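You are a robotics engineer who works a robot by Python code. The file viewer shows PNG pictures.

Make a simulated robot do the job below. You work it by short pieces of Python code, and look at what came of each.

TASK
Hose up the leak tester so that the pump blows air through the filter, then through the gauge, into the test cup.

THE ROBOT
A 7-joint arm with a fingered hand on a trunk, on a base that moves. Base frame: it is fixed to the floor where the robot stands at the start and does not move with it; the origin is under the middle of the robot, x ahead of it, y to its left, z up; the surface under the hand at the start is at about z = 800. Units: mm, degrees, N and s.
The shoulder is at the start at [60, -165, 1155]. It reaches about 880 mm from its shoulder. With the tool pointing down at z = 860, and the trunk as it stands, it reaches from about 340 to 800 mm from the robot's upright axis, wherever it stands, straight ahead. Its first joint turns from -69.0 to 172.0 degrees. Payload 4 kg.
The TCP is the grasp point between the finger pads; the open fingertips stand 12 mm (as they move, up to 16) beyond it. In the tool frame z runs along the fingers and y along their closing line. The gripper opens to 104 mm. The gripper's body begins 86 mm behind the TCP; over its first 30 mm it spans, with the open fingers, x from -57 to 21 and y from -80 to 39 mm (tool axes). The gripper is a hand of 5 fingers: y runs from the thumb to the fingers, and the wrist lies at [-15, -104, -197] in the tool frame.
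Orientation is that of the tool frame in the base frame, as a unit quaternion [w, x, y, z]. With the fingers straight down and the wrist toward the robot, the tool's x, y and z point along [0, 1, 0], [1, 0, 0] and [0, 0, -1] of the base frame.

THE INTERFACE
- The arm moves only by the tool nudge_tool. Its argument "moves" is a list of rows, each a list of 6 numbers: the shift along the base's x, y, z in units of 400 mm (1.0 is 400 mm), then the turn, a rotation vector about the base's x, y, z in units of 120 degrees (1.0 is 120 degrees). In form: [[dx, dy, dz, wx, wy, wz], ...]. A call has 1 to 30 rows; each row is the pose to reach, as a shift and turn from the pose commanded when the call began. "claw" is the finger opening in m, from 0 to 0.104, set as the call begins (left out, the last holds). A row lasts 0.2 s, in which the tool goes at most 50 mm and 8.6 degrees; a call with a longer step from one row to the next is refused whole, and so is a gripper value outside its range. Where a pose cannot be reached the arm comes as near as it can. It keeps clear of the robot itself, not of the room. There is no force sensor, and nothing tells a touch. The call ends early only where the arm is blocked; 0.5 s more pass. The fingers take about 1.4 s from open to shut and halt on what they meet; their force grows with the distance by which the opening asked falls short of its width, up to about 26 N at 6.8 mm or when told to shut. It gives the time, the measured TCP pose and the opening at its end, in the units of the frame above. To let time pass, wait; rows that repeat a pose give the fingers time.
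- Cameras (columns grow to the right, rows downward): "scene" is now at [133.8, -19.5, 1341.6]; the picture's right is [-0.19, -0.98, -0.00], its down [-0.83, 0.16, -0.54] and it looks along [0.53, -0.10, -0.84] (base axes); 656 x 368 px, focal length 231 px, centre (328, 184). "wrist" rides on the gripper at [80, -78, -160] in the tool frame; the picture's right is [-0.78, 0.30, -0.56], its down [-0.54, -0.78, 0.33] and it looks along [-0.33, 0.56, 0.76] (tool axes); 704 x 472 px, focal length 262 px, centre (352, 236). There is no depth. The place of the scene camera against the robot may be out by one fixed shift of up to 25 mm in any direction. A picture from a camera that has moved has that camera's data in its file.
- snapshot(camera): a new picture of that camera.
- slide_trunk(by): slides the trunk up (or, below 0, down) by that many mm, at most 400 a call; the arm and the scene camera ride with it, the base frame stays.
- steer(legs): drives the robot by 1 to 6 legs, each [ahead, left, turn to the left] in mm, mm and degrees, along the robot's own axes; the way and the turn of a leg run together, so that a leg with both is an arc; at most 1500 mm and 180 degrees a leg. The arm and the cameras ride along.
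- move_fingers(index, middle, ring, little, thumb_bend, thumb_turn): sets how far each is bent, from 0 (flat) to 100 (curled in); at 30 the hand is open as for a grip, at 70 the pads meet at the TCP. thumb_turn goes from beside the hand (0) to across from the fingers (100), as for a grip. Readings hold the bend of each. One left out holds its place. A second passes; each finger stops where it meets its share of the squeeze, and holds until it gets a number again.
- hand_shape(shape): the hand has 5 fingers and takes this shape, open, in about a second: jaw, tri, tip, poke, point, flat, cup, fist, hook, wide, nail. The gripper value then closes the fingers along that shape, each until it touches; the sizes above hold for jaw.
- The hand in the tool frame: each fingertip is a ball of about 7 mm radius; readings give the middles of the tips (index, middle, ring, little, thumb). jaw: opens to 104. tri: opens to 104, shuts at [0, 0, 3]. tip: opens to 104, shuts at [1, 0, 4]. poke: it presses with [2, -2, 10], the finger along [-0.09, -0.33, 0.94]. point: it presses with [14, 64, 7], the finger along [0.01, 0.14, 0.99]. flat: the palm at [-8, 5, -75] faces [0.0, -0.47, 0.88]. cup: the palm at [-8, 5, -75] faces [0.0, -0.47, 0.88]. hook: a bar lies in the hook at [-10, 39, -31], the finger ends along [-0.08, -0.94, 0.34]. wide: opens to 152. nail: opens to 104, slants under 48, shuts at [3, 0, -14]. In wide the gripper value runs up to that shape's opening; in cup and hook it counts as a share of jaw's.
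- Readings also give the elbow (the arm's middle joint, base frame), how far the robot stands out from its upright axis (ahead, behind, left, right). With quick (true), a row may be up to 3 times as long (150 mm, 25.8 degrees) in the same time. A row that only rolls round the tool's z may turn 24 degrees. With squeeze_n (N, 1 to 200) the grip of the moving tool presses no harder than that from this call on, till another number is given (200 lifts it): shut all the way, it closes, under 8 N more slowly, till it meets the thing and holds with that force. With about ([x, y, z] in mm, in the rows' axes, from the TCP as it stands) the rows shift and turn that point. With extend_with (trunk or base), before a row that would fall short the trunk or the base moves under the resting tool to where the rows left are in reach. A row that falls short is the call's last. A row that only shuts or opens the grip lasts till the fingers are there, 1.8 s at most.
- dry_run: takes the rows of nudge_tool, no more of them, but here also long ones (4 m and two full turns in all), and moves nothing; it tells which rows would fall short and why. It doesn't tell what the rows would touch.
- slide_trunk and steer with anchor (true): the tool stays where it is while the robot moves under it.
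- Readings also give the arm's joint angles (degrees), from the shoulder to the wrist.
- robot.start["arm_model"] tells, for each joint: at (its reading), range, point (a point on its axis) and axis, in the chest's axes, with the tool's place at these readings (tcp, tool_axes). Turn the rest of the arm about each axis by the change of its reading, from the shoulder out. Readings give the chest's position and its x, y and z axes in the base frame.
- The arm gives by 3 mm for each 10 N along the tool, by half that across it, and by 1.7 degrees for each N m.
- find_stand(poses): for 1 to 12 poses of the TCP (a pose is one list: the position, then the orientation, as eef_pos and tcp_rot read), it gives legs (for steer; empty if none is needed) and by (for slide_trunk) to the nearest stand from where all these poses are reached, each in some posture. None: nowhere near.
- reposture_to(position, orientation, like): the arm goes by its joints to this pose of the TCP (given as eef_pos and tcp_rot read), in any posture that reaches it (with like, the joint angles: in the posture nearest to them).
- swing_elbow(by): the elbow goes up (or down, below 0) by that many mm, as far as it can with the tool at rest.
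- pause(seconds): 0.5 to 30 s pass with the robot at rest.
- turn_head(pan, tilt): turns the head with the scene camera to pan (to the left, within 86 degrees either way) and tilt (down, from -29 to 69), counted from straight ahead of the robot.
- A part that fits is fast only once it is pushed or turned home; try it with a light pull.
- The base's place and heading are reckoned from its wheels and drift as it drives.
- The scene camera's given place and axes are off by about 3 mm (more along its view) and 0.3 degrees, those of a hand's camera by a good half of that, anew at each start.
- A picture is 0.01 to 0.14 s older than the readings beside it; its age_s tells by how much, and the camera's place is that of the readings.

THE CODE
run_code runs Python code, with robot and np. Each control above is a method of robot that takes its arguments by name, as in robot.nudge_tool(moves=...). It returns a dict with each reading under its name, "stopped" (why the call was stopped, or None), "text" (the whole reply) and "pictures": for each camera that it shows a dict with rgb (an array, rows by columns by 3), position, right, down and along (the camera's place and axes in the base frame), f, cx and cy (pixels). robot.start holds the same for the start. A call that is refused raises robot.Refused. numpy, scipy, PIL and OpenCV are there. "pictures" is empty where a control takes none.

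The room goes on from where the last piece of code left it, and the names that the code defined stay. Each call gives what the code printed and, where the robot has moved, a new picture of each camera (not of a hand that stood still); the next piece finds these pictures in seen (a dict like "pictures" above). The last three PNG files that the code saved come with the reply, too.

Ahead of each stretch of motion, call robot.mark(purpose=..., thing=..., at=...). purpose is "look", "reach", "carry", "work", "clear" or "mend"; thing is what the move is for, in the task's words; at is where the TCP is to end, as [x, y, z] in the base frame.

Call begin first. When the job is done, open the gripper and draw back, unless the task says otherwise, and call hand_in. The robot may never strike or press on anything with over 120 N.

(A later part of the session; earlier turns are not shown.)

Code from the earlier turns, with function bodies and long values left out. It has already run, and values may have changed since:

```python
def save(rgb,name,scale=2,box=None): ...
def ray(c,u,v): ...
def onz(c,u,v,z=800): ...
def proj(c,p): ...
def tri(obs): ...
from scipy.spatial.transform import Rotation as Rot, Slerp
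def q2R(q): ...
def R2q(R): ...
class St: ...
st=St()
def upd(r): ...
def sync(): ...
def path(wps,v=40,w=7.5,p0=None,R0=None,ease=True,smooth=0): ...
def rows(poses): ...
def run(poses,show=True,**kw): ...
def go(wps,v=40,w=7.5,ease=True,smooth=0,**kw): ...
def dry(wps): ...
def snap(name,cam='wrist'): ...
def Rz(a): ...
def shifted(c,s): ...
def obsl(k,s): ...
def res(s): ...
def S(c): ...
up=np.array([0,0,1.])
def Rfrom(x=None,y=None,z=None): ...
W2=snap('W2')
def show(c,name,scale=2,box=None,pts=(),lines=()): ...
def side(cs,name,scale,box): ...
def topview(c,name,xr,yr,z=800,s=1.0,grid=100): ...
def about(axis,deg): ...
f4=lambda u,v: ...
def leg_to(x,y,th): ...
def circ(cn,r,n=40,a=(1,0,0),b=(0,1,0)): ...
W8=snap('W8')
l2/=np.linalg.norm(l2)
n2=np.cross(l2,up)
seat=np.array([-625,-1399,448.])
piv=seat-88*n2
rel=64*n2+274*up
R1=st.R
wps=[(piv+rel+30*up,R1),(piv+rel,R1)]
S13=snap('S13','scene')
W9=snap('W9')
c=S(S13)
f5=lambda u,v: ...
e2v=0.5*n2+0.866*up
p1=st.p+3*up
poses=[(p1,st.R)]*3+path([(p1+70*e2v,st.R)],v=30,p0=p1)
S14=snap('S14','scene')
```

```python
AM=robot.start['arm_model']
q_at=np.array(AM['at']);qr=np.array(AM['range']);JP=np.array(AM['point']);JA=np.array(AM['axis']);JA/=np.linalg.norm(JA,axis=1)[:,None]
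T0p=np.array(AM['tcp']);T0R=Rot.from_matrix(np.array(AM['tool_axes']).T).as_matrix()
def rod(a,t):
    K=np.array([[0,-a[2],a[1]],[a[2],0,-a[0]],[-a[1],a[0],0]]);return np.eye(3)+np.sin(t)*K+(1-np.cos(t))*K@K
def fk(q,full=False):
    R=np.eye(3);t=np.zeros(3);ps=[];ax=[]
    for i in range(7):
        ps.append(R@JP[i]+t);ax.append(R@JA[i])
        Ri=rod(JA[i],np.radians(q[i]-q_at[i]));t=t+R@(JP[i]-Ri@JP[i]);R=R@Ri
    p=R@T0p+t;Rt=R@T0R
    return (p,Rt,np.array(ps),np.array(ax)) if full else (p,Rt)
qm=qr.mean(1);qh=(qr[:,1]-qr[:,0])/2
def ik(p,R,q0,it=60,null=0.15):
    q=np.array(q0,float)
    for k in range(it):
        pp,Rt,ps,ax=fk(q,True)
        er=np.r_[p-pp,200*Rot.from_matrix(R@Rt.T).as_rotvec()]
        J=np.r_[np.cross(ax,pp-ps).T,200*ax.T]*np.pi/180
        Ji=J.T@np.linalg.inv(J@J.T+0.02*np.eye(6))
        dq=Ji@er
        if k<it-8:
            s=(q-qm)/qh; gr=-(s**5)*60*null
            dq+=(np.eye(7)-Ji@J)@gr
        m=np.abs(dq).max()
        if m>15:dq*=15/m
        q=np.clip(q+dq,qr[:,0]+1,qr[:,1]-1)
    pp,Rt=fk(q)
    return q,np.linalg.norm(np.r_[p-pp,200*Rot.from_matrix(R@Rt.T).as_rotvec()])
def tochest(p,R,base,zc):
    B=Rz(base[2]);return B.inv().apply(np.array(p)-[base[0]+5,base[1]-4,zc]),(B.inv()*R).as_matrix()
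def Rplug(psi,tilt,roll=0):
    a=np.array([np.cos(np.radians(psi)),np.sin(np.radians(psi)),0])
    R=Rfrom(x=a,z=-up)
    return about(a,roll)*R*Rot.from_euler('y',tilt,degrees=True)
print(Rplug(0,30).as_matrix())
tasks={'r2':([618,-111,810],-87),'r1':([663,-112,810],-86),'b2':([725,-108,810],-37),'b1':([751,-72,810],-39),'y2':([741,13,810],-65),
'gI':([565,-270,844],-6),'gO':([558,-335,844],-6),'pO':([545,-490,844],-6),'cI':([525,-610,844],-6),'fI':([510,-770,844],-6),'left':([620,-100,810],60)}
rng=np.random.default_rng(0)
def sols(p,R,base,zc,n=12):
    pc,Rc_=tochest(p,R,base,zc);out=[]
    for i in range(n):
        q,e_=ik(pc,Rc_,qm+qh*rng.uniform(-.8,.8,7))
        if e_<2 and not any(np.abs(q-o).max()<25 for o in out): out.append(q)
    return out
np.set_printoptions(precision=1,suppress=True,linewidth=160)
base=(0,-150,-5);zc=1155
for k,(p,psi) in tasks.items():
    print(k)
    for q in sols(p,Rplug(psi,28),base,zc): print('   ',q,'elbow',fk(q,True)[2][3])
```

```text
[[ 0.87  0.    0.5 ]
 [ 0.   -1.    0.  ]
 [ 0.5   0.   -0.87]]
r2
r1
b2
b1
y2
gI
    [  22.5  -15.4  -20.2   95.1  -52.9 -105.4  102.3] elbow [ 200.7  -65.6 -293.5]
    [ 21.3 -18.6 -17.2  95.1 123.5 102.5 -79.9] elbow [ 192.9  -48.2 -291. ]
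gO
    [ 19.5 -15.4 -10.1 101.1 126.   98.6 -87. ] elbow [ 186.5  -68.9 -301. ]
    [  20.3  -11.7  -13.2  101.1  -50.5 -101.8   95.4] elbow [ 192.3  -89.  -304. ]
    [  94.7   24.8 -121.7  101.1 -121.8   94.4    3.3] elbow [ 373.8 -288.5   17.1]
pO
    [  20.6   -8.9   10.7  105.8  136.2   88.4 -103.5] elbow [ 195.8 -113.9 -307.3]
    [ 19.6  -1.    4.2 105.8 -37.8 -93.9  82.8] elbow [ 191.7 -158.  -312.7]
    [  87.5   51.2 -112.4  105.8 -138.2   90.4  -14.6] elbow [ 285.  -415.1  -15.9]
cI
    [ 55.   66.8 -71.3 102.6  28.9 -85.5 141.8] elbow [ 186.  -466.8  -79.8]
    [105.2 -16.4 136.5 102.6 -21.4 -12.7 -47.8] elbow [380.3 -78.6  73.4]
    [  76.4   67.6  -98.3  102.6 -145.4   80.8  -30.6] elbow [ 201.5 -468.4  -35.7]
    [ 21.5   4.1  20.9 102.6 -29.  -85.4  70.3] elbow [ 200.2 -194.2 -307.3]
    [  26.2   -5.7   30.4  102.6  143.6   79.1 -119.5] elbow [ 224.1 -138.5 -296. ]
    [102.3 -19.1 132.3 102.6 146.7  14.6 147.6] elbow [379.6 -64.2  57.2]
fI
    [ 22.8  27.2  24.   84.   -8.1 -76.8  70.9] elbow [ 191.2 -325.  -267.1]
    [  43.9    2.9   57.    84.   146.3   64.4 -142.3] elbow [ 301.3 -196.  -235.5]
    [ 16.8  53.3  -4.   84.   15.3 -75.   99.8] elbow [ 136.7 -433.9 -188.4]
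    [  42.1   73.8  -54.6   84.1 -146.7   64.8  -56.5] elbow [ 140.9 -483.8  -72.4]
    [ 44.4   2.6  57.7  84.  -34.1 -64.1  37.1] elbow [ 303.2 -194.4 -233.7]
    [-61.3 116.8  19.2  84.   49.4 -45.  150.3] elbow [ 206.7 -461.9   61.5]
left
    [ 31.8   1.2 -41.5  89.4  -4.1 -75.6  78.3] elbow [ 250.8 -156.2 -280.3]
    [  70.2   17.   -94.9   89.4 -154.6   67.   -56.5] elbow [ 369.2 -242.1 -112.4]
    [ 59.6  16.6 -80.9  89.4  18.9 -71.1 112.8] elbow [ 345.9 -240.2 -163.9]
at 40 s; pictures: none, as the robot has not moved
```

```python
p00,R00,ps0,ax0=fk(np.zeros(7),True)
np.set_printoptions(precision=2,suppress=True,linewidth=160)
print(ps0,ax0,p00,R00)
Sh=ps0[1];Wr=ps0[5];wt=R00.T@(Wr-p00);print(wt)
q4s=np.linspace(0,150,301)
W4s=np.array([ps0[3]+rod(ax0[3],np.radians(a))@(Wr-ps0[3])-Sh for a in q4s]);D4=np.linalg.norm(W4s,axis=1);print(D4[::20])
```

```text
[[  58.2   -91.6     0.3 ]
 [  58.2  -161.6     0.5 ]
 [  58.43 -161.88 -101.47]
 [  78.79 -162.66 -339.41]
 [  58.9  -162.91 -441.85]
 [  59.26 -163.51 -659.43]
 [  59.31 -163.64 -714.41]] [[ 0. -1.  0.]
 [-1.  0. -0.]
 [ 0. -0. -1.]
 [-0. -1.  0.]
 [ 0. -0. -1.]
 [-0. -1.  0.]
 [ 0. -0. -1.]] [  24.35 -149.12 -879.94] [[-0.   0.8 -0.6]
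 [ 1.  -0.  -0. ]
 [-0.  -0.6 -0.8]]
[ -15.02 -104.46 -197.26]
[659.93 660.92 656.88 647.84 633.88 615.1  591.64 563.69 531.46 495.19 455.16 411.68 365.09 315.74 264.04 210.4 ]
at 40 s; pictures: none, as the robot has not moved
```

```python
SW=np.radians(np.arange(-180,180,6))
def aik(pc,Rc_):
    """all solutions over swivel; returns q (n,7), elbow (n,3) in chest frame"""
    w=pc+Rc_@wt-Sh;d=np.linalg.norm(w)
    if d>D4[20] or d<D4[-14]: return np.zeros((0,7)),np.zeros((0,3))
    q4=np.interp(-d,-D4[20:],q4s[20:]);R4=rod(np.array([0,-1.,0]),np.radians(q4))
    w0=ps0[3]+R4@(Wr-ps0[3])-Sh
    A=Rot.align_vectors([w/d],[w0/np.linalg.norm(w0)])[0]
    Rs=Rot.from_rotvec(SW[:,None]*(w/d))*A
    el=Rs.apply(ps0[3]-Sh)+Sh
    a=-Rs.as_euler('YXZ',degrees=True)
    Rw=(Rs*Rot.from_matrix(R4)).inv()*Rot.from_matrix(Rc_@R00.T)
    b=-Rw.as_euler('ZYZ',degrees=True)
    wrap=lambda x:(x+180)%360-180
    a2=np.c_[wrap(a[:,0]+180),wrap(180-a[:,1]),wrap(a[:,2]+180)]
    b2=np.c_[wrap(b[:,0]+180),-b[:,1],wrap(b[:,2]+180)]
    Q=np.concatenate([np.c_[x,np.full(len(SW),q4),y] for x in(a,a2) for y in(b,b2)])
    return Q,np.tile(el,(4,1))
def marg(Q): return np.minimum(Q-qr[:,0],qr[:,1]-Q).min(1)
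import warnings;warnings.filterwarnings('ignore')
def best(p,R,base,zc,branch=-1,elz=930):
    Q,el=aik(*tochest(p,R,base,zc))
    if not len(Q): return -99,None,None
    m=marg(Q);m=np.where(np.sign(Q[:,5])==branch,m,-90);m=np.where(el[:,2]+zc>elz,m,-80)
    m=np.where(Q[:,1]>-5,m,np.minimum(m,Q[:,1]+5))
    i=m.argmax();return m[i],Q[i],Rz(base[2]).apply(el[i])+[base[0],base[1],zc]
m,q,el=best([525,-610,844],Rplug(-6,28),(0,-150,-5),1155);print(m,q,fk(q)[0],tochest([525,-610,844],Rplug(-6,28),(0,-150,-5),1155)[0])
def edge_x(y): return 224.4+0.0925*(y+179.5)
tk={'r2':([618,-111,810],-65),'r1':([663,-112,810],-65),'b2':([725,-108,810],-37),'b1':([751,-72,810],-39),'y2':([741,13,810],-65),
'gI':([565,-270,844],-6),'pO':([545,-490,844],-6),'fI':([510,-770,844],-6)}
for br in(-1,1):
  print('branch',br)
  for k,(p,psi) in tk.items():
    rs=[]
    for by in range(-700,601,100):
      for th in(-45,-25,-5,15,35,55):
        for zc in(1100,1200,1300,1400):
            b=(edge_x(by)-230,by,th)
            m,q,el=best(p,Rplug(psi,28,8 if k[0] in 'ry' else 0),b,zc,br)
            rs.append((m,by,th,zc,q))
    rs.sort(key=lambda x:-x[0])
    print(k,[(round(r[0]),r[1],r[2],r[3]) for r in rs[:6]],rs[0][4],sum(r[0]>8 for r in rs))
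```

```text
29.440911525735217 [ 52.93  66.66 -68.89 102.63  28.05 -85.56 141.14] [ 557.99 -409.94 -311.07] [ 557.76 -408.94 -311.  ]
branch -1
r2 [(50, 400, 35, 1100), (49, 500, 35, 1100), (47, 400, 35, 1200), (46, 200, 55, 1100), (46, 500, 35, 1200), (45, 300, 55, 1100)] [  72.06   27.35   96.69   76.69 -105.1   -63.38  103.96] 90
r1 [(49, 400, 35, 1100), (47, 400, 35, 1200), (47, 200, 55, 1100), (45, 300, 55, 1100), (42, 200, 55, 1200), (42, 300, 35, 1200)] [  74.84   31.71   97.68   63.95 -112.86  -65.05  113.54] 62
b2 [(52, 400, 35, 1100), (50, 300, 55, 1100), (50, 300, 55, 1200), (49, 200, 55, 1300), (49, 400, 35, 1200), (49, 200, 55, 1100)] [ 60.7   29.26  84.89  62.67 -89.85 -61.42  89.03] 53
b1 [(51, 300, 55, 1100), (51, 400, 35, 1100), (50, 300, 55, 1200), (49, 400, 55, 1100), (48, 200, 55, 1100), (48, 200, 55, 1200)] [ 59.69  36.2   94.61  68.89 -97.47 -63.92  95.53] 41
y2 [(44, 400, 55, 1100), (41, 300, 55, 1100), (40, 500, 35, 1100), (40, 400, 35, 1100), (39, 400, 55, 1200), (39, 500, 55, 1100)] [  72.34   46.    102.28   57.27 -116.88  -71.41  124.38] 27
gI [(58, 400, -5, 1200), (57, 400, 15, 1300), (56, 300, 15, 1400), (55, 400, -5, 1100), (55, 400, -25, 1100), (55, 300, 15, 1300)] [ 31.96  64.99 -38.53  68.22  28.58 -56.58 112.44] 165
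pO [(62, 200, -5, 1200), (58, 200, -5, 1100), (57, 100, 15, 1300), (57, 200, -25, 1100), (56, 100, -5, 1300), (55, 200, 15, 1200)] [ 35.25  65.45 -42.29  63.72  31.22 -53.23 110.38] 165
fI [(59, -100, 15, 1300), (58, -100, -5, 1200), (58, -200, 15, 1400), (55, -100, -5, 1100), (55, 0, 15, 1100), (55, -100, -25, 1100)] [ -5.76  40.76  39.5   60.51   5.49 -48.48  84.66] 144
branch 1
r2 [(50, 400, 35, 1100), (49, 500, 35, 1100), (49, 200, 55, 1300), (48, 100, 55, 1400), (48, 400, 35, 1300), (47, 400, 35, 1200)] [ 72.06  27.35  96.69  76.69  74.9   63.38 -76.04] 94
r1 [(49, 400, 35, 1100), (48, 300, 55, 1200), (48, 400, 55, 1200), (48, 200, 55, 1300), (47, 200, 55, 1200), (47, 400, 35, 1200)] [ 74.84  31.71  97.68  63.95  67.14  65.05 -66.46] 65
b2 [(52, 400, 35, 1100), (51, 300, 55, 1200), (50, 300, 55, 1100), (50, 200, 55, 1300), (49, 400, 35, 1200), (49, 200, 55, 1100)] [ 60.7   29.26  84.89  62.67  90.15  61.42 -90.97] 57
b1 [(51, 300, 55, 1100), (51, 400, 35, 1100), (50, 300, 55, 1200), (49, 400, 55, 1100), (48, 200, 55, 1100), (48, 200, 55, 1200)] [ 59.69  36.2   94.61  68.89  82.53  63.92 -84.47] 41
y2 [(44, 400, 55, 1100), (43, 400, 35, 1100), (43, 300, 55, 1100), (40, 400, 55, 1200), (40, 300, 55, 1200), (40, 200, 55, 1100)] [ 72.34  46.   102.28  57.27  63.12  71.41 -55.62] 28
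gI [(49, 500, 15, 1100), (43, 500, -5, 1100), (42, 500, 15, 1200), (40, 400, 15, 1100), (37, 500, -5, 1200), (37, 400, -25, 1100)] [  57.51   98.44  -87.3    55.12 -108.32   35.24  -80.5 ] 178
pO [(46, 300, 15, 1100), (42, 200, 15, 1100), (41, 300, -5, 1100), (37, 200, -25, 1100), (37, 100, -45, 1100), (35, 100, 15, 1100)] [-11.29 101.15 -44.45  47.67 -76.01  22.42 -89.43] 175
fI [(47, 0, 15, 1100), (45, 0, 15, 1200), (42, 0, -5, 1100), (40, 0, -5, 1200), (39, -100, 15, 1100), (38, -100, -45, 1100)] [  60.43   99.92  -90.21   56.98 -109.28   35.11  -79.75] 147
at 40 s; pictures: none, as the robot has not moved
```

```python
tk['fO']=([515,-705,844],-6);tk['cI']=([525,-610,844],-6)
for off in (230,190):
 for br in(-1,1):
  rs=[]
  for by in range(-150,401,50):
    for th in(5,15,25,35,45,55,65):
        for zc in(1100,1180,1260):
            b=(edge_x(by)-off,by,th)
            ms={k:round(best(p,Rplug(psi,28,8 if k[0] in 'ry' else 0),b,zc,br)[0]) for k,(p,psi) in tk.items()}
            rs.append((sum(min(v,15) for v in ms.values()),by,th,zc,ms))
  rs.sort(key=lambda x:-x[0])
  print('off',off,'br',br)
  for r_ in rs[:5]: print('  ',r_)
```

```text
off 230 br -1
   (148, -50, 65, 1180, {'r2': 31, 'r1': 29, 'b2': 40, 'b1': 37, 'y2': 13, 'gI': 20, 'pO': 41, 'fI': 23, 'fO': 42, 'cI': 26})
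   (147, 0, 45, 1100, {'r2': 18, 'r1': 22, 'b2': 22, 'b1': 25, 'y2': 12, 'gI': 15, 'pO': 35, 'fI': 38, 'fO': 52, 'cI': 51})
   (147, 0, 55, 1100, {'r2': 31, 'r1': 31, 'b2': 31, 'b1': 33, 'y2': 12, 'gI': 15, 'pO': 39, 'fI': 20, 'fO': 44, 'cI': 50})
   (145, -50, 65, 1100, {'r2': 33, 'r1': 33, 'b2': 38, 'b1': 38, 'y2': 11, 'gI': 14, 'pO': 35, 'fI': 32, 'fO': 47, 'cI': 55})
   (144, -50, 55, 1100, {'r2': 23, 'r1': 27, 'b2': 28, 'b1': 32, 'y2': 11, 'gI': 13, 'pO': 31, 'fI': 49, 'fO': 45, 'cI': 50})
off 230 br 1
   (150, 0, 45, 1100, {'r2': 21, 'r1': 25, 'b2': 25, 'b1': 27, 'y2': 20, 'gI': 15, 'pO': 25, 'fI': 20, 'fO': 20, 'cI': 33})
   (147, -50, 65, 1180, {'r2': 34, 'r1': 38, 'b2': 40, 'b1': 42, 'y2': 22, 'gI': 20, 'pO': 16, 'fI': 12, 'fO': 19, 'cI': 24})
   (146, 50, 35, 1100, {'r2': 14, 'r1': 20, 'b2': 20, 'b1': 23, 'y2': 21, 'gI': 18, 'pO': 27, 'fI': 12, 'fO': 29, 'cI': 34})
   (145, 0, 55, 1100, {'r2': 31, 'r1': 34, 'b2': 33, 'b1': 35, 'y2': 26, 'gI': 15, 'pO': 27, 'fI': 16, 'fO': 10, 'cI': 27})
   (144, -50, 55, 1100, {'r2': 25, 'r1': 31, 'b2': 31, 'b1': 34, 'y2': 18, 'gI': 13, 'pO': 24, 'fI': 11, 'fO': 16, 'cI': 32})
off 190 br -1
   (150, 0, 35, 1180, {'r2': 19, 'r1': 19, 'b2': 15, 'b1': 18, 'y2': 15, 'gI': 16, 'pO': 33, 'fI': 43, 'fO': 48, 'cI': 38})
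   (150, 0, 45, 1180, {'r2': 20, 'r1': 20, 'b2': 21, 'b1': 23, 'y2': 18, 'gI': 15, 'pO': 35, 'fI': 37, 'fO': 37, 'cI': 45})
   (150, 0, 55, 1180, {'r2': 26, 'r1': 28, 'b2': 28, 'b1': 30, 'y2': 18, 'gI': 15, 'pO': 39, 'fI': 15, 'fO': 46, 'cI': 45})
   (149, -50, 45, 1180, {'r2': 20, 'r1': 21, 'b2': 19, 'b1': 21, 'y2': 15, 'gI': 14, 'pO': 29, 'fI': 34, 'fO': 42, 'cI': 42})
   (148, -50, 55, 1180, {'r2': 21, 'r1': 23, 'b2': 25, 'b1': 27, 'y2': 17, 'gI': 13, 'pO': 31, 'fI': 43, 'fO': 30, 'cI': 46})
off 190 br 1
   (150, 50, 25, 1180, {'r2': 20, 'r1': 20, 'b2': 21, 'b1': 20, 'y2': 18, 'gI': 20, 'pO': 16, 'fI': 29, 'fO': 42, 'cI': 24})
   (148, 0, 35, 1180, {'r2': 19, 'r1': 19, 'b2': 20, 'b1': 19, 'y2': 22, 'gI': 16, 'pO': 13, 'fI': 21, 'fO': 35, 'cI': 19})
   (147, 0, 45, 1180, {'r2': 20, 'r1': 22, 'b2': 23, 'b1': 23, 'y2': 27, 'gI': 15, 'pO': 12, 'fI': 17, 'fO': 31, 'cI': 21})
   (145, -50, 45, 1180, {'r2': 20, 'r1': 21, 'b2': 21, 'b1': 22, 'y2': 21, 'gI': 14, 'pO': 12, 'fI': 14, 'fO': 28, 'cI': 16})
   (144, 0, 55, 1180, {'r2': 26, 'r1': 29, 'b2': 29, 'b1': 31, 'y2': 32, 'gI': 15, 'pO': 13, 'fI': 11, 'fO': 22, 'cI': 24})
at 40 s; pictures: none, as the robot has not moved
```

```python
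def segd(a,b,p):
    ab=b-a;t=np.clip(((p-a)@ab)/(ab@ab),0,1);return np.linalg.norm(a+t[:,None]*ab-p,axis=1).min()
# rough obstacle points: box tops and things on them
obs_pts=[]
for i in range(4):
    cy=-307-147*i;cx=635-13.5*i
    for dx in(-62,0,62):
        for dy in(-62,0,62): obs_pts.append([cx+dx,cy+dy,924])
    for dx in(-35,0,35):
        for dy in(-35,0,35): obs_pts.append([cx+dx,cy+dy,1010])
obs_pts=np.array(obs_pts,float)
def report(p,R,base,zc,br=-1):
    Q,el=aik(*tochest(p,R,base,zc))
    if not len(Q): print('   none');return
    m=marg(Q);ok=(m>5)&(np.sign(Q[:,5])==br)
    w=np.array(p)+R.apply(wt)
    idx=np.where(ok)[0]
    for i in idx[::3]:
        E=Rz(base[2]).apply(el[i])+[base[0],base[1],zc]
        print('   ',np.round(Q[i]).astype(int),'m',round(m[i]),'elbow',np.round(E).astype(int),'clear',round(segd(E,w,obs_pts)-50))
base=(edge_x(30)-225,30,40);zc=1160
for k in('r2','b1','y2','gI','pO','fI'):
    p,psi=tk[k];R=Rplug(psi,28,8 if k[0] in 'ry' else 0);print(k,'wrist',p+R.apply(wt));report(p,R,base,zc)
```

```text
r2 wrist [645.93  18.84 990.03]
    [  98   66 -133   86   94  -94 -136] m 14 elbow [ 481 -189 1170] clear 143
    [  69   70  -92   86   81 -106 -136] m 9 elbow [ 464 -215 1112] clear 113
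    [ 51 -10  68  86 -90 -98 135] m 13 elbow [347 146 955] clear 222
    [  63  -13   84   86 -103  -86  136] m 10 elbow [ 362  179 1010] clear 222
    [  75  -12  100   86 -116  -74  140] m 11 elbow [ 381  193 1071] clear 222
    [  87   -9  116   86 -132  -63  148] m 14 elbow [ 405  186 1132] clear 222
    [  97   -2  130   86 -151  -55  159] m 13 elbow [ 429  160 1188] clear 222
b1 wrist [734.46  75.81 977.12]
    [  44   17   23   54  -51 -110  137] m 5 elbow [417  16 941] clear 237
    [  48   10   38   54  -68 -103  133] m 12 elbow [411  55 950] clear 262
    [ 54   4  54  54 -84 -95 131] m 20 elbow [409  91 971] clear 276
    [  61    1   70   54 -100  -86  131] m 24 elbow [ 412  119 1001] clear 277
    [  69   -1   86   54 -117  -78  134] m 22 elbow [ 420  136 1037] clear 277
    [  77    0  102   54 -134  -72  139] m 23 elbow [ 431  142 1076] clear 277
    [  84    2  118   54 -152  -67  146] m 12 elbow [ 445  135 1114] clear 277
y2 wrist [768.93 142.84 990.03]
    [  83   29 -136   25  114  -98 -163] m 9 elbow [ 495   19 1110] clear 275
    [  80   32 -117   25   97 -102 -162] m 10 elbow [ 496    8 1098] clear 262
    [  75   33  -97   25   79 -106 -162] m 9 elbow [ 494    1 1083] clear 252
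    [  71   32  -77   25   61 -110 -163] m 5 elbow [ 490   -1 1068] clear 245
gI wrist [ 470.63 -155.05 1011.12]
    [ 121   26  136  124   30  -28 -103] m 11 elbow [ 475  -10 1299] clear 112
    [ 133   38  138  124   42  -38 -127] m 9 elbow [ 462  -93 1326] clear 112
    [ 147   49  138  124   47  -50 -144] m 9 elbow [ 437 -177 1329] clear 112
    [ -57   54   43  124   21 -101  150] m 9 elbow [ 235 -370 1047] clear 112
    [ -42   43   41  124   10 -105  134] m 10 elbow [ 207 -337  971] clear 112
    [ -29   31   42  124   -2 -106  117] m 9 elbow [ 192 -280  905] clear 112
    [ -17   20   46  124  -15 -104  100] m 11 elbow [ 191 -207  856] clear 112
    [ -5  10  52 124 -25 -99  85] m 16 elbow [ 203 -125  829] clear 112
    [  8   1  60 124 -34 -90  71] m 20 elbow [228 -41 826] clear 112
    [ 22  -5  70 124 -41 -81  58] m 18 elbow [264  37 848] clear 112
    [ 37  -9  81 124 -46 -69  45] m 14 elbow [306 100 892] clear 112
    [ 53  -9  93 124 -48 -58  33] m 14 elbow [351 143 954] clear 112
    [ 68  -7 105 124 -47 -46  19] m 16 elbow [ 394  161 1029] clear 112
    [ 83  -1 115 124 -40 -35   0] m 20 elbow [ 431  153 1108] clear 112
    [ 96   6 124 124 -24 -26 -28] m 20 elbow [ 458  119 1184] clear 112
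    [109  16 131 124   5 -23 -67] m 16 elbow [ 473   63 1250] clear 112
    [ -43  138  -41  124   44  -42 -133] m 9 elbow [ 455 -121 1330] clear 112
    [ -28  127  -43  124   47  -54 -148] m 20 elbow [ 426 -204 1325] clear 112
    [  -6  116  -53  124   46  -66 -161] m 11 elbow [ 388 -278 1295] clear 112
    [ 109  119 -131  124   28  -96  160] m 12 elbow [ 259 -379 1100] clear 112
    [ 128  130 -138  124   18 -103  145] m 9 elbow [ 224 -362 1021] clear 112
    [ 143  141 -139  124    6 -106  128] m 6 elbow [ 201 -320  948] clear 112
pO wrist [ 450.63 -375.05 1011.12]
    [109  49 115 102 -28 -31 -56] m 32 elbow [ 494 -132 1219] clear 90
    [129  54 111 102 -13 -26 -85] m 36 elbow [ 465 -182 1269] clear 90
    [ 153   58  103  102    7  -25 -118] m 17 elbow [ 421 -236 1301] clear 90
    [-52  32  68 102  19 -76 107] m 14 elbow [ 127 -345  984] clear 90
    [-37  27  73 102  11 -79  93] m 29 elbow [ 145 -300  924] clear 90
    [-23  24  78 102   2 -81  78] m 34 elbow [ 180 -249  880] clear 90
    [ -8  22  84 102  -6 -81  64] m 34 elbow [ 228 -195  855] clear 90
    [  6  21  91 102 -14 -78  49] m 37 elbow [ 284 -144  853] clear 90
    [ 21  22  97 102 -22 -74  35] m 41 elbow [ 344 -100  873] clear 90
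    [ 36  25 103 102 -28 -68  21] m 42 elbow [401 -69 913] clear 90
    [ 50  28 108 102 -33 -61   7] m 39 elbow [449 -53 970] clear 90
    [ 65  33 112 102 -36 -52  -7] m 35 elbow [ 485  -54 1037] clear 88
    [ 80  39 115 102 -36 -44 -22] m 32 elbow [ 504  -71 1109] clear 85
    [ 97  45 116 102 -33 -36 -41] m 31 elbow [ 504 -104 1178] clear 90
    [-51 126 -69 102 -13 -26 -85] m 15 elbow [ 465 -182 1269] clear 90
    [ -27  122  -77  102    7  -25 -118] m 25 elbow [ 421 -236 1301] clear 90
    [  -1  120  -88  102   23  -29 -149] m 23 elbow [ 366 -288 1311] clear 90
    [  59  126 -112  102   36  -47  163] m 9 elbow [ 231 -379 1249] clear 90
    [  79  131 -116  102   35  -55  148] m 16 elbow [ 182 -395 1192] clear 90
    [  97  137 -117  102   31  -63  134] m 10 elbow [ 147 -394 1124] clear 90
fI wrist [ 415.63 -655.05 1011.12]
    [ -38   74 -139   15  -73  -34   21] m 8 elbow [ 313 -354 1083] clear 99
    [ -45   75 -115   15  -90  -31   20] m 13 elbow [ 313 -356 1090] clear 99
    [ -54   75  -89   15 -109  -29   21] m 12 elbow [ 310 -359 1096] clear 99
    [-60  62  67  15  78 -33  48] m 6 elbow [ 272 -371 1081] clear 99
    [-55  61  81  15  61 -35  47] m 11 elbow [ 273 -369 1075] clear 99
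    [-51  61  95  15  45 -37  45] m 13 elbow [ 276 -366 1069] clear 99
    [-46  61 109  15  30 -38  42] m 13 elbow [ 281 -363 1065] clear 99
    [-42  62 123  15  14 -39  38] m 13 elbow [ 286 -360 1063] clear 99
    [-38  64 137  15  -1 -39  35] m 10 elbow [ 293 -357 1062] clear 99
    [142 106  41  15 -73 -34  21] m 13 elbow [ 313 -354 1083] clear 99
    [135 105  65  15 -90 -31  20] m 13 elbow [ 313 -356 1090] clear 99
    [ 126  105   91   15 -109  -29   21] m 13 elbow [ 310 -359 1096] clear 99
    [ 118  105  117   15 -129  -27   23] m 13 elbow [ 306 -361 1101] clear 99
    [ 112  107  141   15 -150  -25   27] m 6 elbow [ 301 -364 1104] clear 99
    [ 115  117 -132   15  102  -29   48] m 13 elbow [ 274 -372 1090] clear 99
    [ 119  118 -118   15   83  -32   48] m 13 elbow [ 272 -371 1084] clear 99
    [ 123  119 -104   15   66  -34   47] m 13 elbow [ 273 -369 1077] clear 99
    [128 119 -90  15  50 -36  45] m 13 elbow [ 275 -367 1071] clear 99
    [132 119 -76  15  35 -38  43] m 13 elbow [ 279 -364 1066] clear 99
    [137 118 -62  15  19 -39  39] m 13 elbow [ 284 -361 1063] clear 99
    [141 117 -48  15   4 -39  36] m 13 elbow [ 291 -358 1062] clear 99
    [144 115 -33  15 -11 -39  32] m 13 elbow [ 297 -356 1063] clear 99
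    [146 113 -17  15 -26 -39  29] m 13 elbow [ 303 -354 1066] clear 99
    [147 111   0  15 -41 -37  25] m 13 elbow [ 308 -353 1071] clear 99
    [146 108  19  15 -57 -36  23] m 13 elbow [ 311 -353 1077] clear 99
at 40 s; pictures: none, as the robot has not moved
```

```python
def bestn(p,R,base,zc,branch=-1):
    Q,el=aik(*tochest(p,R,base,zc))
    if not len(Q): return -99,None,None
    m=np.minimum(np.minimum(Q-qr[:,0],qr[:,1]-Q)[:,[0,2,4,5,6]].min(1),Q[:,1]+8)
    m=np.minimum(m,Q[:,3]-15)
    m=np.where((np.sign(Q[:,5])==branch)&(Q[:,1]<85)&(Q[:,0]<90)&(abs(Q[:,2])<100),m,-90)
    i=m.argmax();return m[i],Q[i],Rz(base[2]).apply(el[i])+[base[0],base[1],zc]
tk2={'r2':([618,-111,810],-62,10),'r1':([663,-112,810],-62,10),'b2':([725,-108,810],-30,5),'b1':([751,-72,810],-30,5),'y2':([741,13,810],-62,10),'y1':([782,12,810],-58,12),
'gI':([565,-270,844],-6,0),'pO':([545,-490,844],-6,0),'cI':([525,-610,844],-6,0),'fI':([510,-770,844],-6,0)}
for zc in(1180,1240):
  print('zc',zc,list(tk2))
  for th in(10,25,40,55):
    for by in (-100,0,100,200,300,400):
        b=(edge_x(by)-220,by,th)
        print(th,by,[int(bestn(p,Rplug(psi,28,ro),b,zc)[0]) for k,(p,psi,ro) in tk2.items()])
```

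```text
zc 1180 ['r2', 'r1', 'b2', 'b1', 'y2', 'y1', 'gI', 'pO', 'cI', 'fI']
10 -100 [5, -99, -99, -99, -99, -99, 7, 22, 37, 50]
10 0 [5, 10, 9, 1, -99, -99, 13, 34, 44, 36]
10 100 [9, 11, 12, 13, -99, -99, 20, 43, 54, -99]
10 200 [12, 9, 17, 17, -4, -99, 32, 52, 19, -99]
10 300 [11, 14, 24, 24, 13, -99, 41, 26, -99, -99]
10 400 [20, 23, 33, 32, 17, -99, 51, -99, -99, -99]
25 -100 [6, 8, 8, -99, -99, -99, 9, 23, 33, 46]
25 0 [7, 9, 10, 11, -99, -99, 14, 31, 42, 34]
25 100 [12, 13, 14, 15, 7, -99, 21, 41, 50, -99]
25 200 [15, 13, 20, 20, 10, 14, 29, 49, 12, -99]
25 300 [15, 19, 27, 26, 16, 22, 39, 22, -99, -99]
25 400 [26, 30, 36, 35, 24, 19, 47, -99, -99, -99]
40 -100 [9, 10, 10, 12, -99, -99, 9, 24, 30, 42]
40 0 [10, 11, 13, 14, 8, -99, 15, 30, 36, 23]
40 100 [16, 17, 18, 18, 13, 14, 22, 35, 40, -99]
40 200 [19, 19, 24, 23, 17, 22, 30, 44, -99, -99]
40 300 [24, 28, 32, 31, 24, 29, 33, 4, -99, -99]
40 400 [37, 42, 41, 41, 34, 30, 43, -99, -99, -99]
55 -100 [13, 14, 15, 18, -99, -99, 10, 21, 22, 14]
55 0 [14, 16, 18, 20, 13, 8, 16, 23, 24, -99]
55 100 [15, 20, 23, 24, 22, 23, 21, 27, 9, -99]
55 200 [25, 30, 30, 30, 28, 33, 22, 12, -99, -99]
55 300 [28, 35, 40, 39, 37, 39, 26, -99, -99, -99]
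55 400 [23, 27, 44, 45, 38, 31, 15, -99, -99, -99]
zc 1240 ['r2', 'r1', 'b2', 'b1', 'y2', 'y1', 'gI', 'pO', 'cI', 'fI']
10 -100 [7, -99, -99, -99, -99, -99, 12, 28, 40, 54]
10 0 [10, 14, 11, -99, -99, -99, 18, 38, 50, 27]
10 100 [15, 14, 17, 16, -99, -99, 26, 49, 46, -99]
10 200 [16, 12, 22, 23, -99, -99, 36, 50, -99, -99]
10 300 [14, 18, 29, 29, -99, -99, 47, 13, -99, -99]
10 400 [23, 27, 27, 21, -99, -99, 54, -99, -99, -99]
25 -100 [12, 14, 12, -99, -99, -99, 13, 28, 38, 45]
25 0 [12, 14, 14, 17, -99, -99, 19, 39, 41, 23]
25 100 [18, 19, 19, 19, -99, -99, 27, 42, 45, -99]
25 200 [19, 15, 24, 23, 11, -99, 36, 47, -99, -99]
25 300 [18, 22, 32, 30, 20, 4, 40, 6, -99, -99]
25 400 [27, 32, 37, 33, 22, -99, 46, -99, -99, -99]
40 -100 [15, 16, 14, 16, -99, -99, 13, 30, 29, 40]
40 0 [20, 17, 16, 18, -99, -99, 20, 29, 33, 7]
40 100 [22, 23, 21, 21, 13, -1, 29, 33, 38, -99]
40 200 [22, 19, 27, 27, 20, 19, 29, 43, -99, -99]
40 300 [24, 28, 34, 33, 26, 24, 32, -99, -99, -99]
40 400 [36, 39, 39, 37, 31, 17, 41, -99, -99, -99]
55 -100 [19, 20, 18, 20, -99, -99, 14, 20, 20, 22]
55 0 [25, 26, 21, 22, 15, -99, 21, 20, 27, -99]
55 100 [20, 23, 24, 26, 17, 15, 20, 27, 16, -99]
55 200 [23, 29, 31, 31, 29, 27, 20, 19, -99, -99]
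55 300 [32, 35, 38, 38, 37, 30, 25, -99, -99, -99]
55 400 [29, 35, 36, 35, 32, 19, 22, -99, -99, -99]
at 40 s; pictures: none, as the robot has not moved
```

```python
robot.mark(purpose="reach",thing="red hose",at=[618,-111,810])
r=robot.hand_shape(shape='tip');upd(r);print(r['bend'],r['fingertips'],r['finger_gap'])
r=robot.slide_trunk(by=355);upd(r);print(r['eef_pos'],r['chest position'])
S15=snap('S15','scene');W11=snap('W11')
save(S15['rgb'],'s.png',8,(280,0,400,140));save(W11['rgb'],'w.png',4,(290,160,530,420))
x0,y0,t0=st.r['robot x, y, heading']
L=leg_to(10,-20,30);print(L)
for s in np.linspace(0,1,6):
    a=np.radians(L[2]*s);k=2*np.sin(a/2)/a if a else 1
    d=Rz(t0+L[2]*s/2).apply([L[0]*s*k,L[1]*s*k,0]);print(np.round([x0+d[0],y0+d[1],t0+L[2]*s]))
```

```text
[31.0, 90.0, 93.0, 92.0, 35.0, 98.0] [[1.2, 56.9, 2.9], [-10.0, -3.4, -43.5], [-26.0, -7.7, -52.3], [-36.5, -8.4, -54.1], [0.1, -59.4, 2.1]] 92.7
[-604.2, -1489.6, 1105.2] [-416.8, -819.0, 1241.7]
[196.03875428441748, 987.6785817675561, 94.0]
[-415. -811.  -64.]
[-232. -729.  -45.]
[ -85. -592.  -26.]
[  10. -416.   -8.]
[  43. -218.   11.]
[ 10. -20.  30.]
at 46 s; pictures: scene, wrist, s.png, w.png
```

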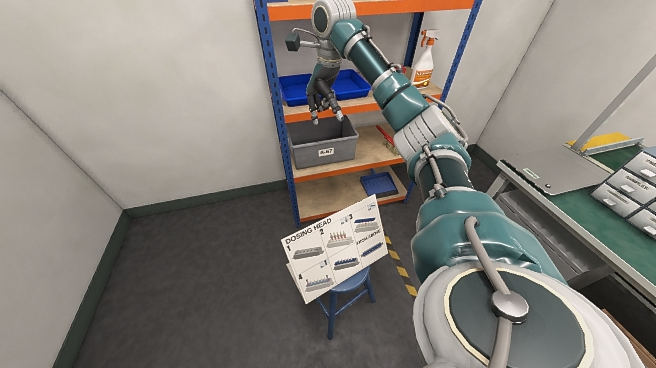

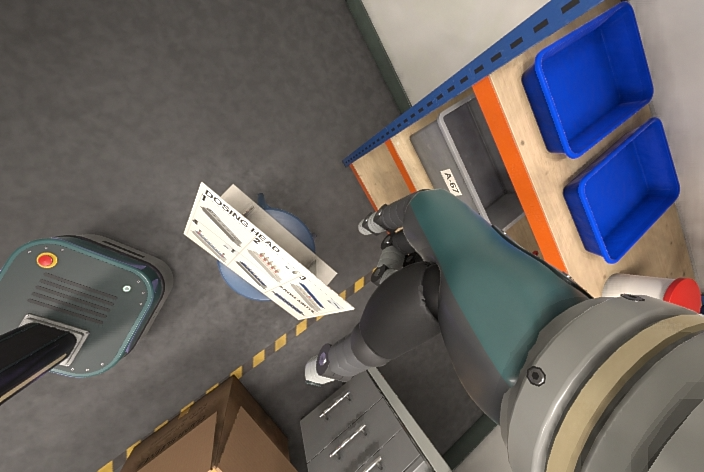

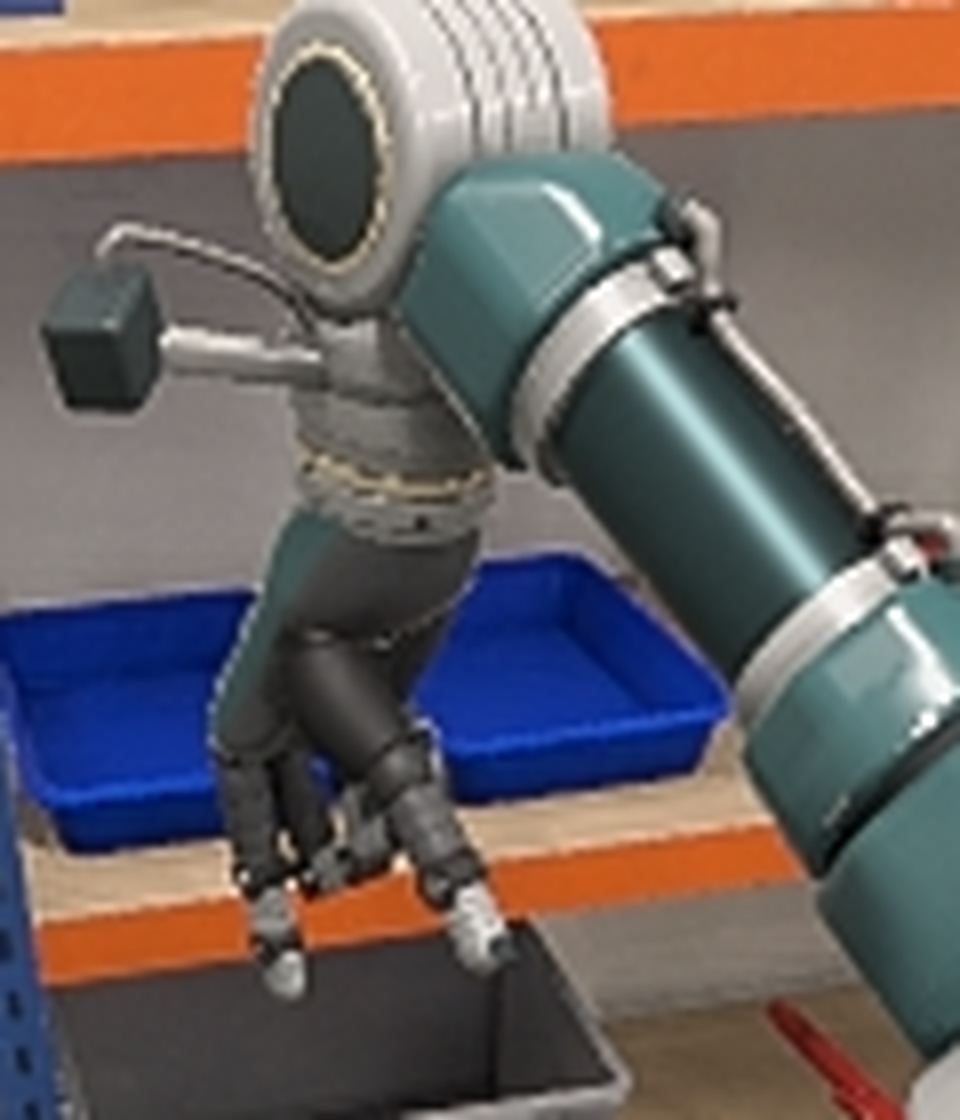

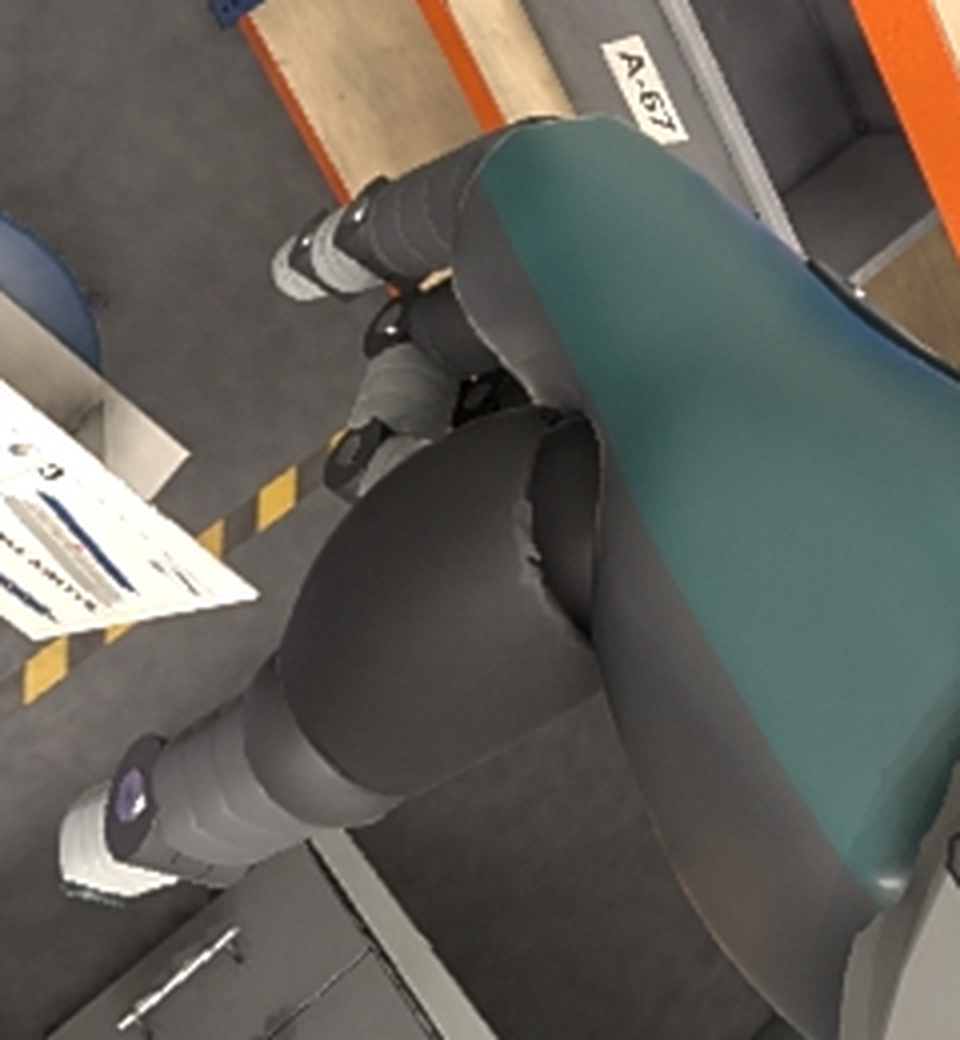

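```python
def legs_to(wps):
    x0,y0,t0=st.r['robot x, y, heading'];out=[]
    for x,y,th in wps:
        d=Rz(-t0).apply([x-x0,y-y0,0]); a=th-t0; ar=np.radians(a)
        k=2*np.sin(ar/2)/ar if abs(ar)>1e-4 else 1
        w=Rz(-a/2).apply(d)/k; out.append([float(w[0]),float(w[1]),float(a)]); x0,y0,t0=x,y,th
    return out
Ls=legs_to([(-190,-480,-20),(5,-20,30)]);print(Ls)
r=robot.steer(legs=Ls);upd(r);sync();print(r['text'])
upd(robot.turn_head(pan=-45,tilt=45))
S16=snap('S16','scene');W12=snap('W12')
save(S16['rgb'],'s.png',2.5)
```

```text
[[-55.93629912636973, 406.17507955156293, 44.0], [241.95430173069835, 455.57298236782856, 50.0]]
t: 53.8
eef_pos: [698.3, -176.7, 1106.1]
tcp_rot: [-0.155, 0.527, 0.812, -0.198]
finger_gap: 97.3
shape: tip
bend: [30.0, 93.0, 95.0, 96.0, 35.0, 97.0]
fingertips: [[0.2, 57.7, 2.7], [-9.9, -4.0, -47.1], [-25.0, -6.1, -55.6], [-35.5, -8.3, -61.7], [0.3, -58.7, 1.1]]
joint angles: [67.4, 57.9, -31.6, 67.3, 63.0, -111.1, 2.1]
elbow: [441.9, -296.3, 1183.0]
trunk travel left (down, up): [-736.0, 174.0]
robot x, y, heading: [11.5, -21.6, 29.4]
stands out: [603.0, 240.0, 240.0, 539.0]
chest position: [18.8, -25.7, 1241.1]
chest axes: [[0.874, 0.486, -0.0027], [-0.486, 0.874, 0.0038], [0.0042, -0.002, 1.0]]
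head pan, tilt: [-44.9, 45.1]
at 55 s; pictures: scene, wrist, s.png
```

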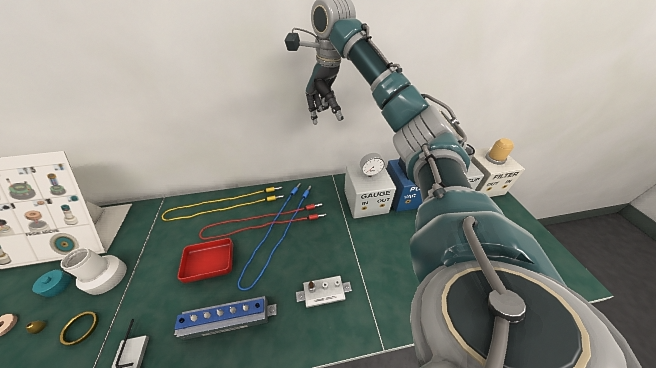

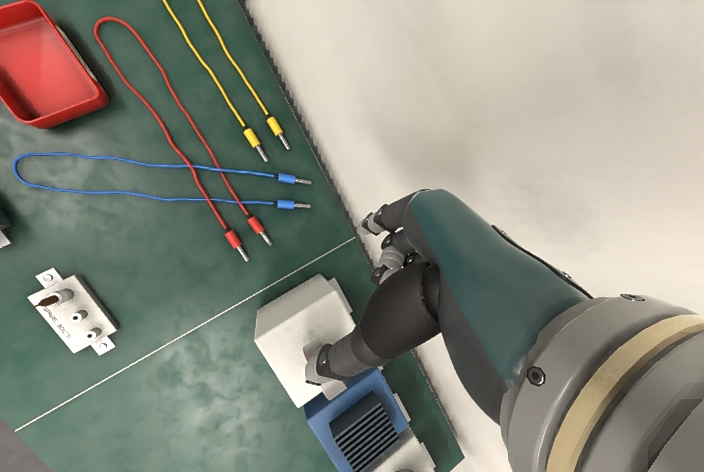

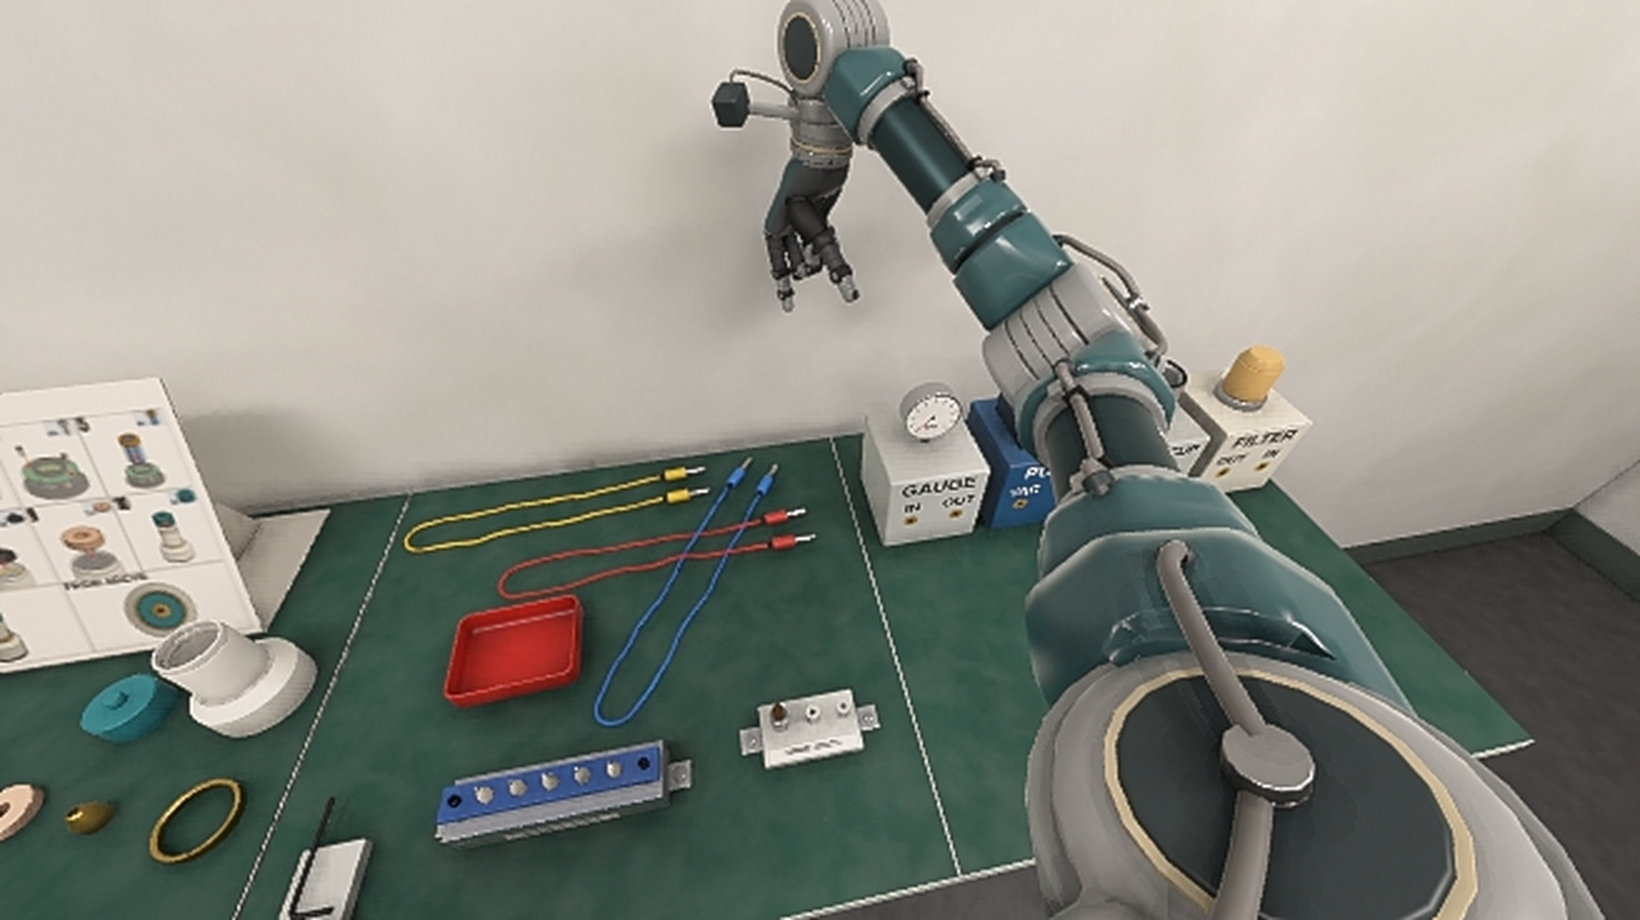

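```python
save(W12['rgb'],'w.png',8,(160,100,340,275))
save(W2['rgb'],'w2.png',10,(30,0,190,95))
for k,uv in {'r2':(233,239),'r1':(256,225),'b2':(286,205),'b1':(287,179),'y2':(252,139),'y1':(275,126)}.items(): print(k,onz(W12,*uv,807))
print(onz(W12,354,238),onz(W12,15,431),onz(W12,250,20),onz(W12,455,440))
```

```text
r2 [ 614.34 -106.89  807.  ]
r1 [ 658.12 -107.21  807.  ]
b2 [ 719.97 -105.09  807.  ]
b1 [746.76 -67.86 807.  ]
y2 [733.82  16.48 807.  ]
y1 [779.27  17.52 807.  ]
[ 795.69 -227.65  800.  ] [ 220.65 -174.89  800.  ] [840.41 180.58 800.  ] [ 745.59 -780.39  800.  ]
at 55 s; pictures: w.png, w2.png
```

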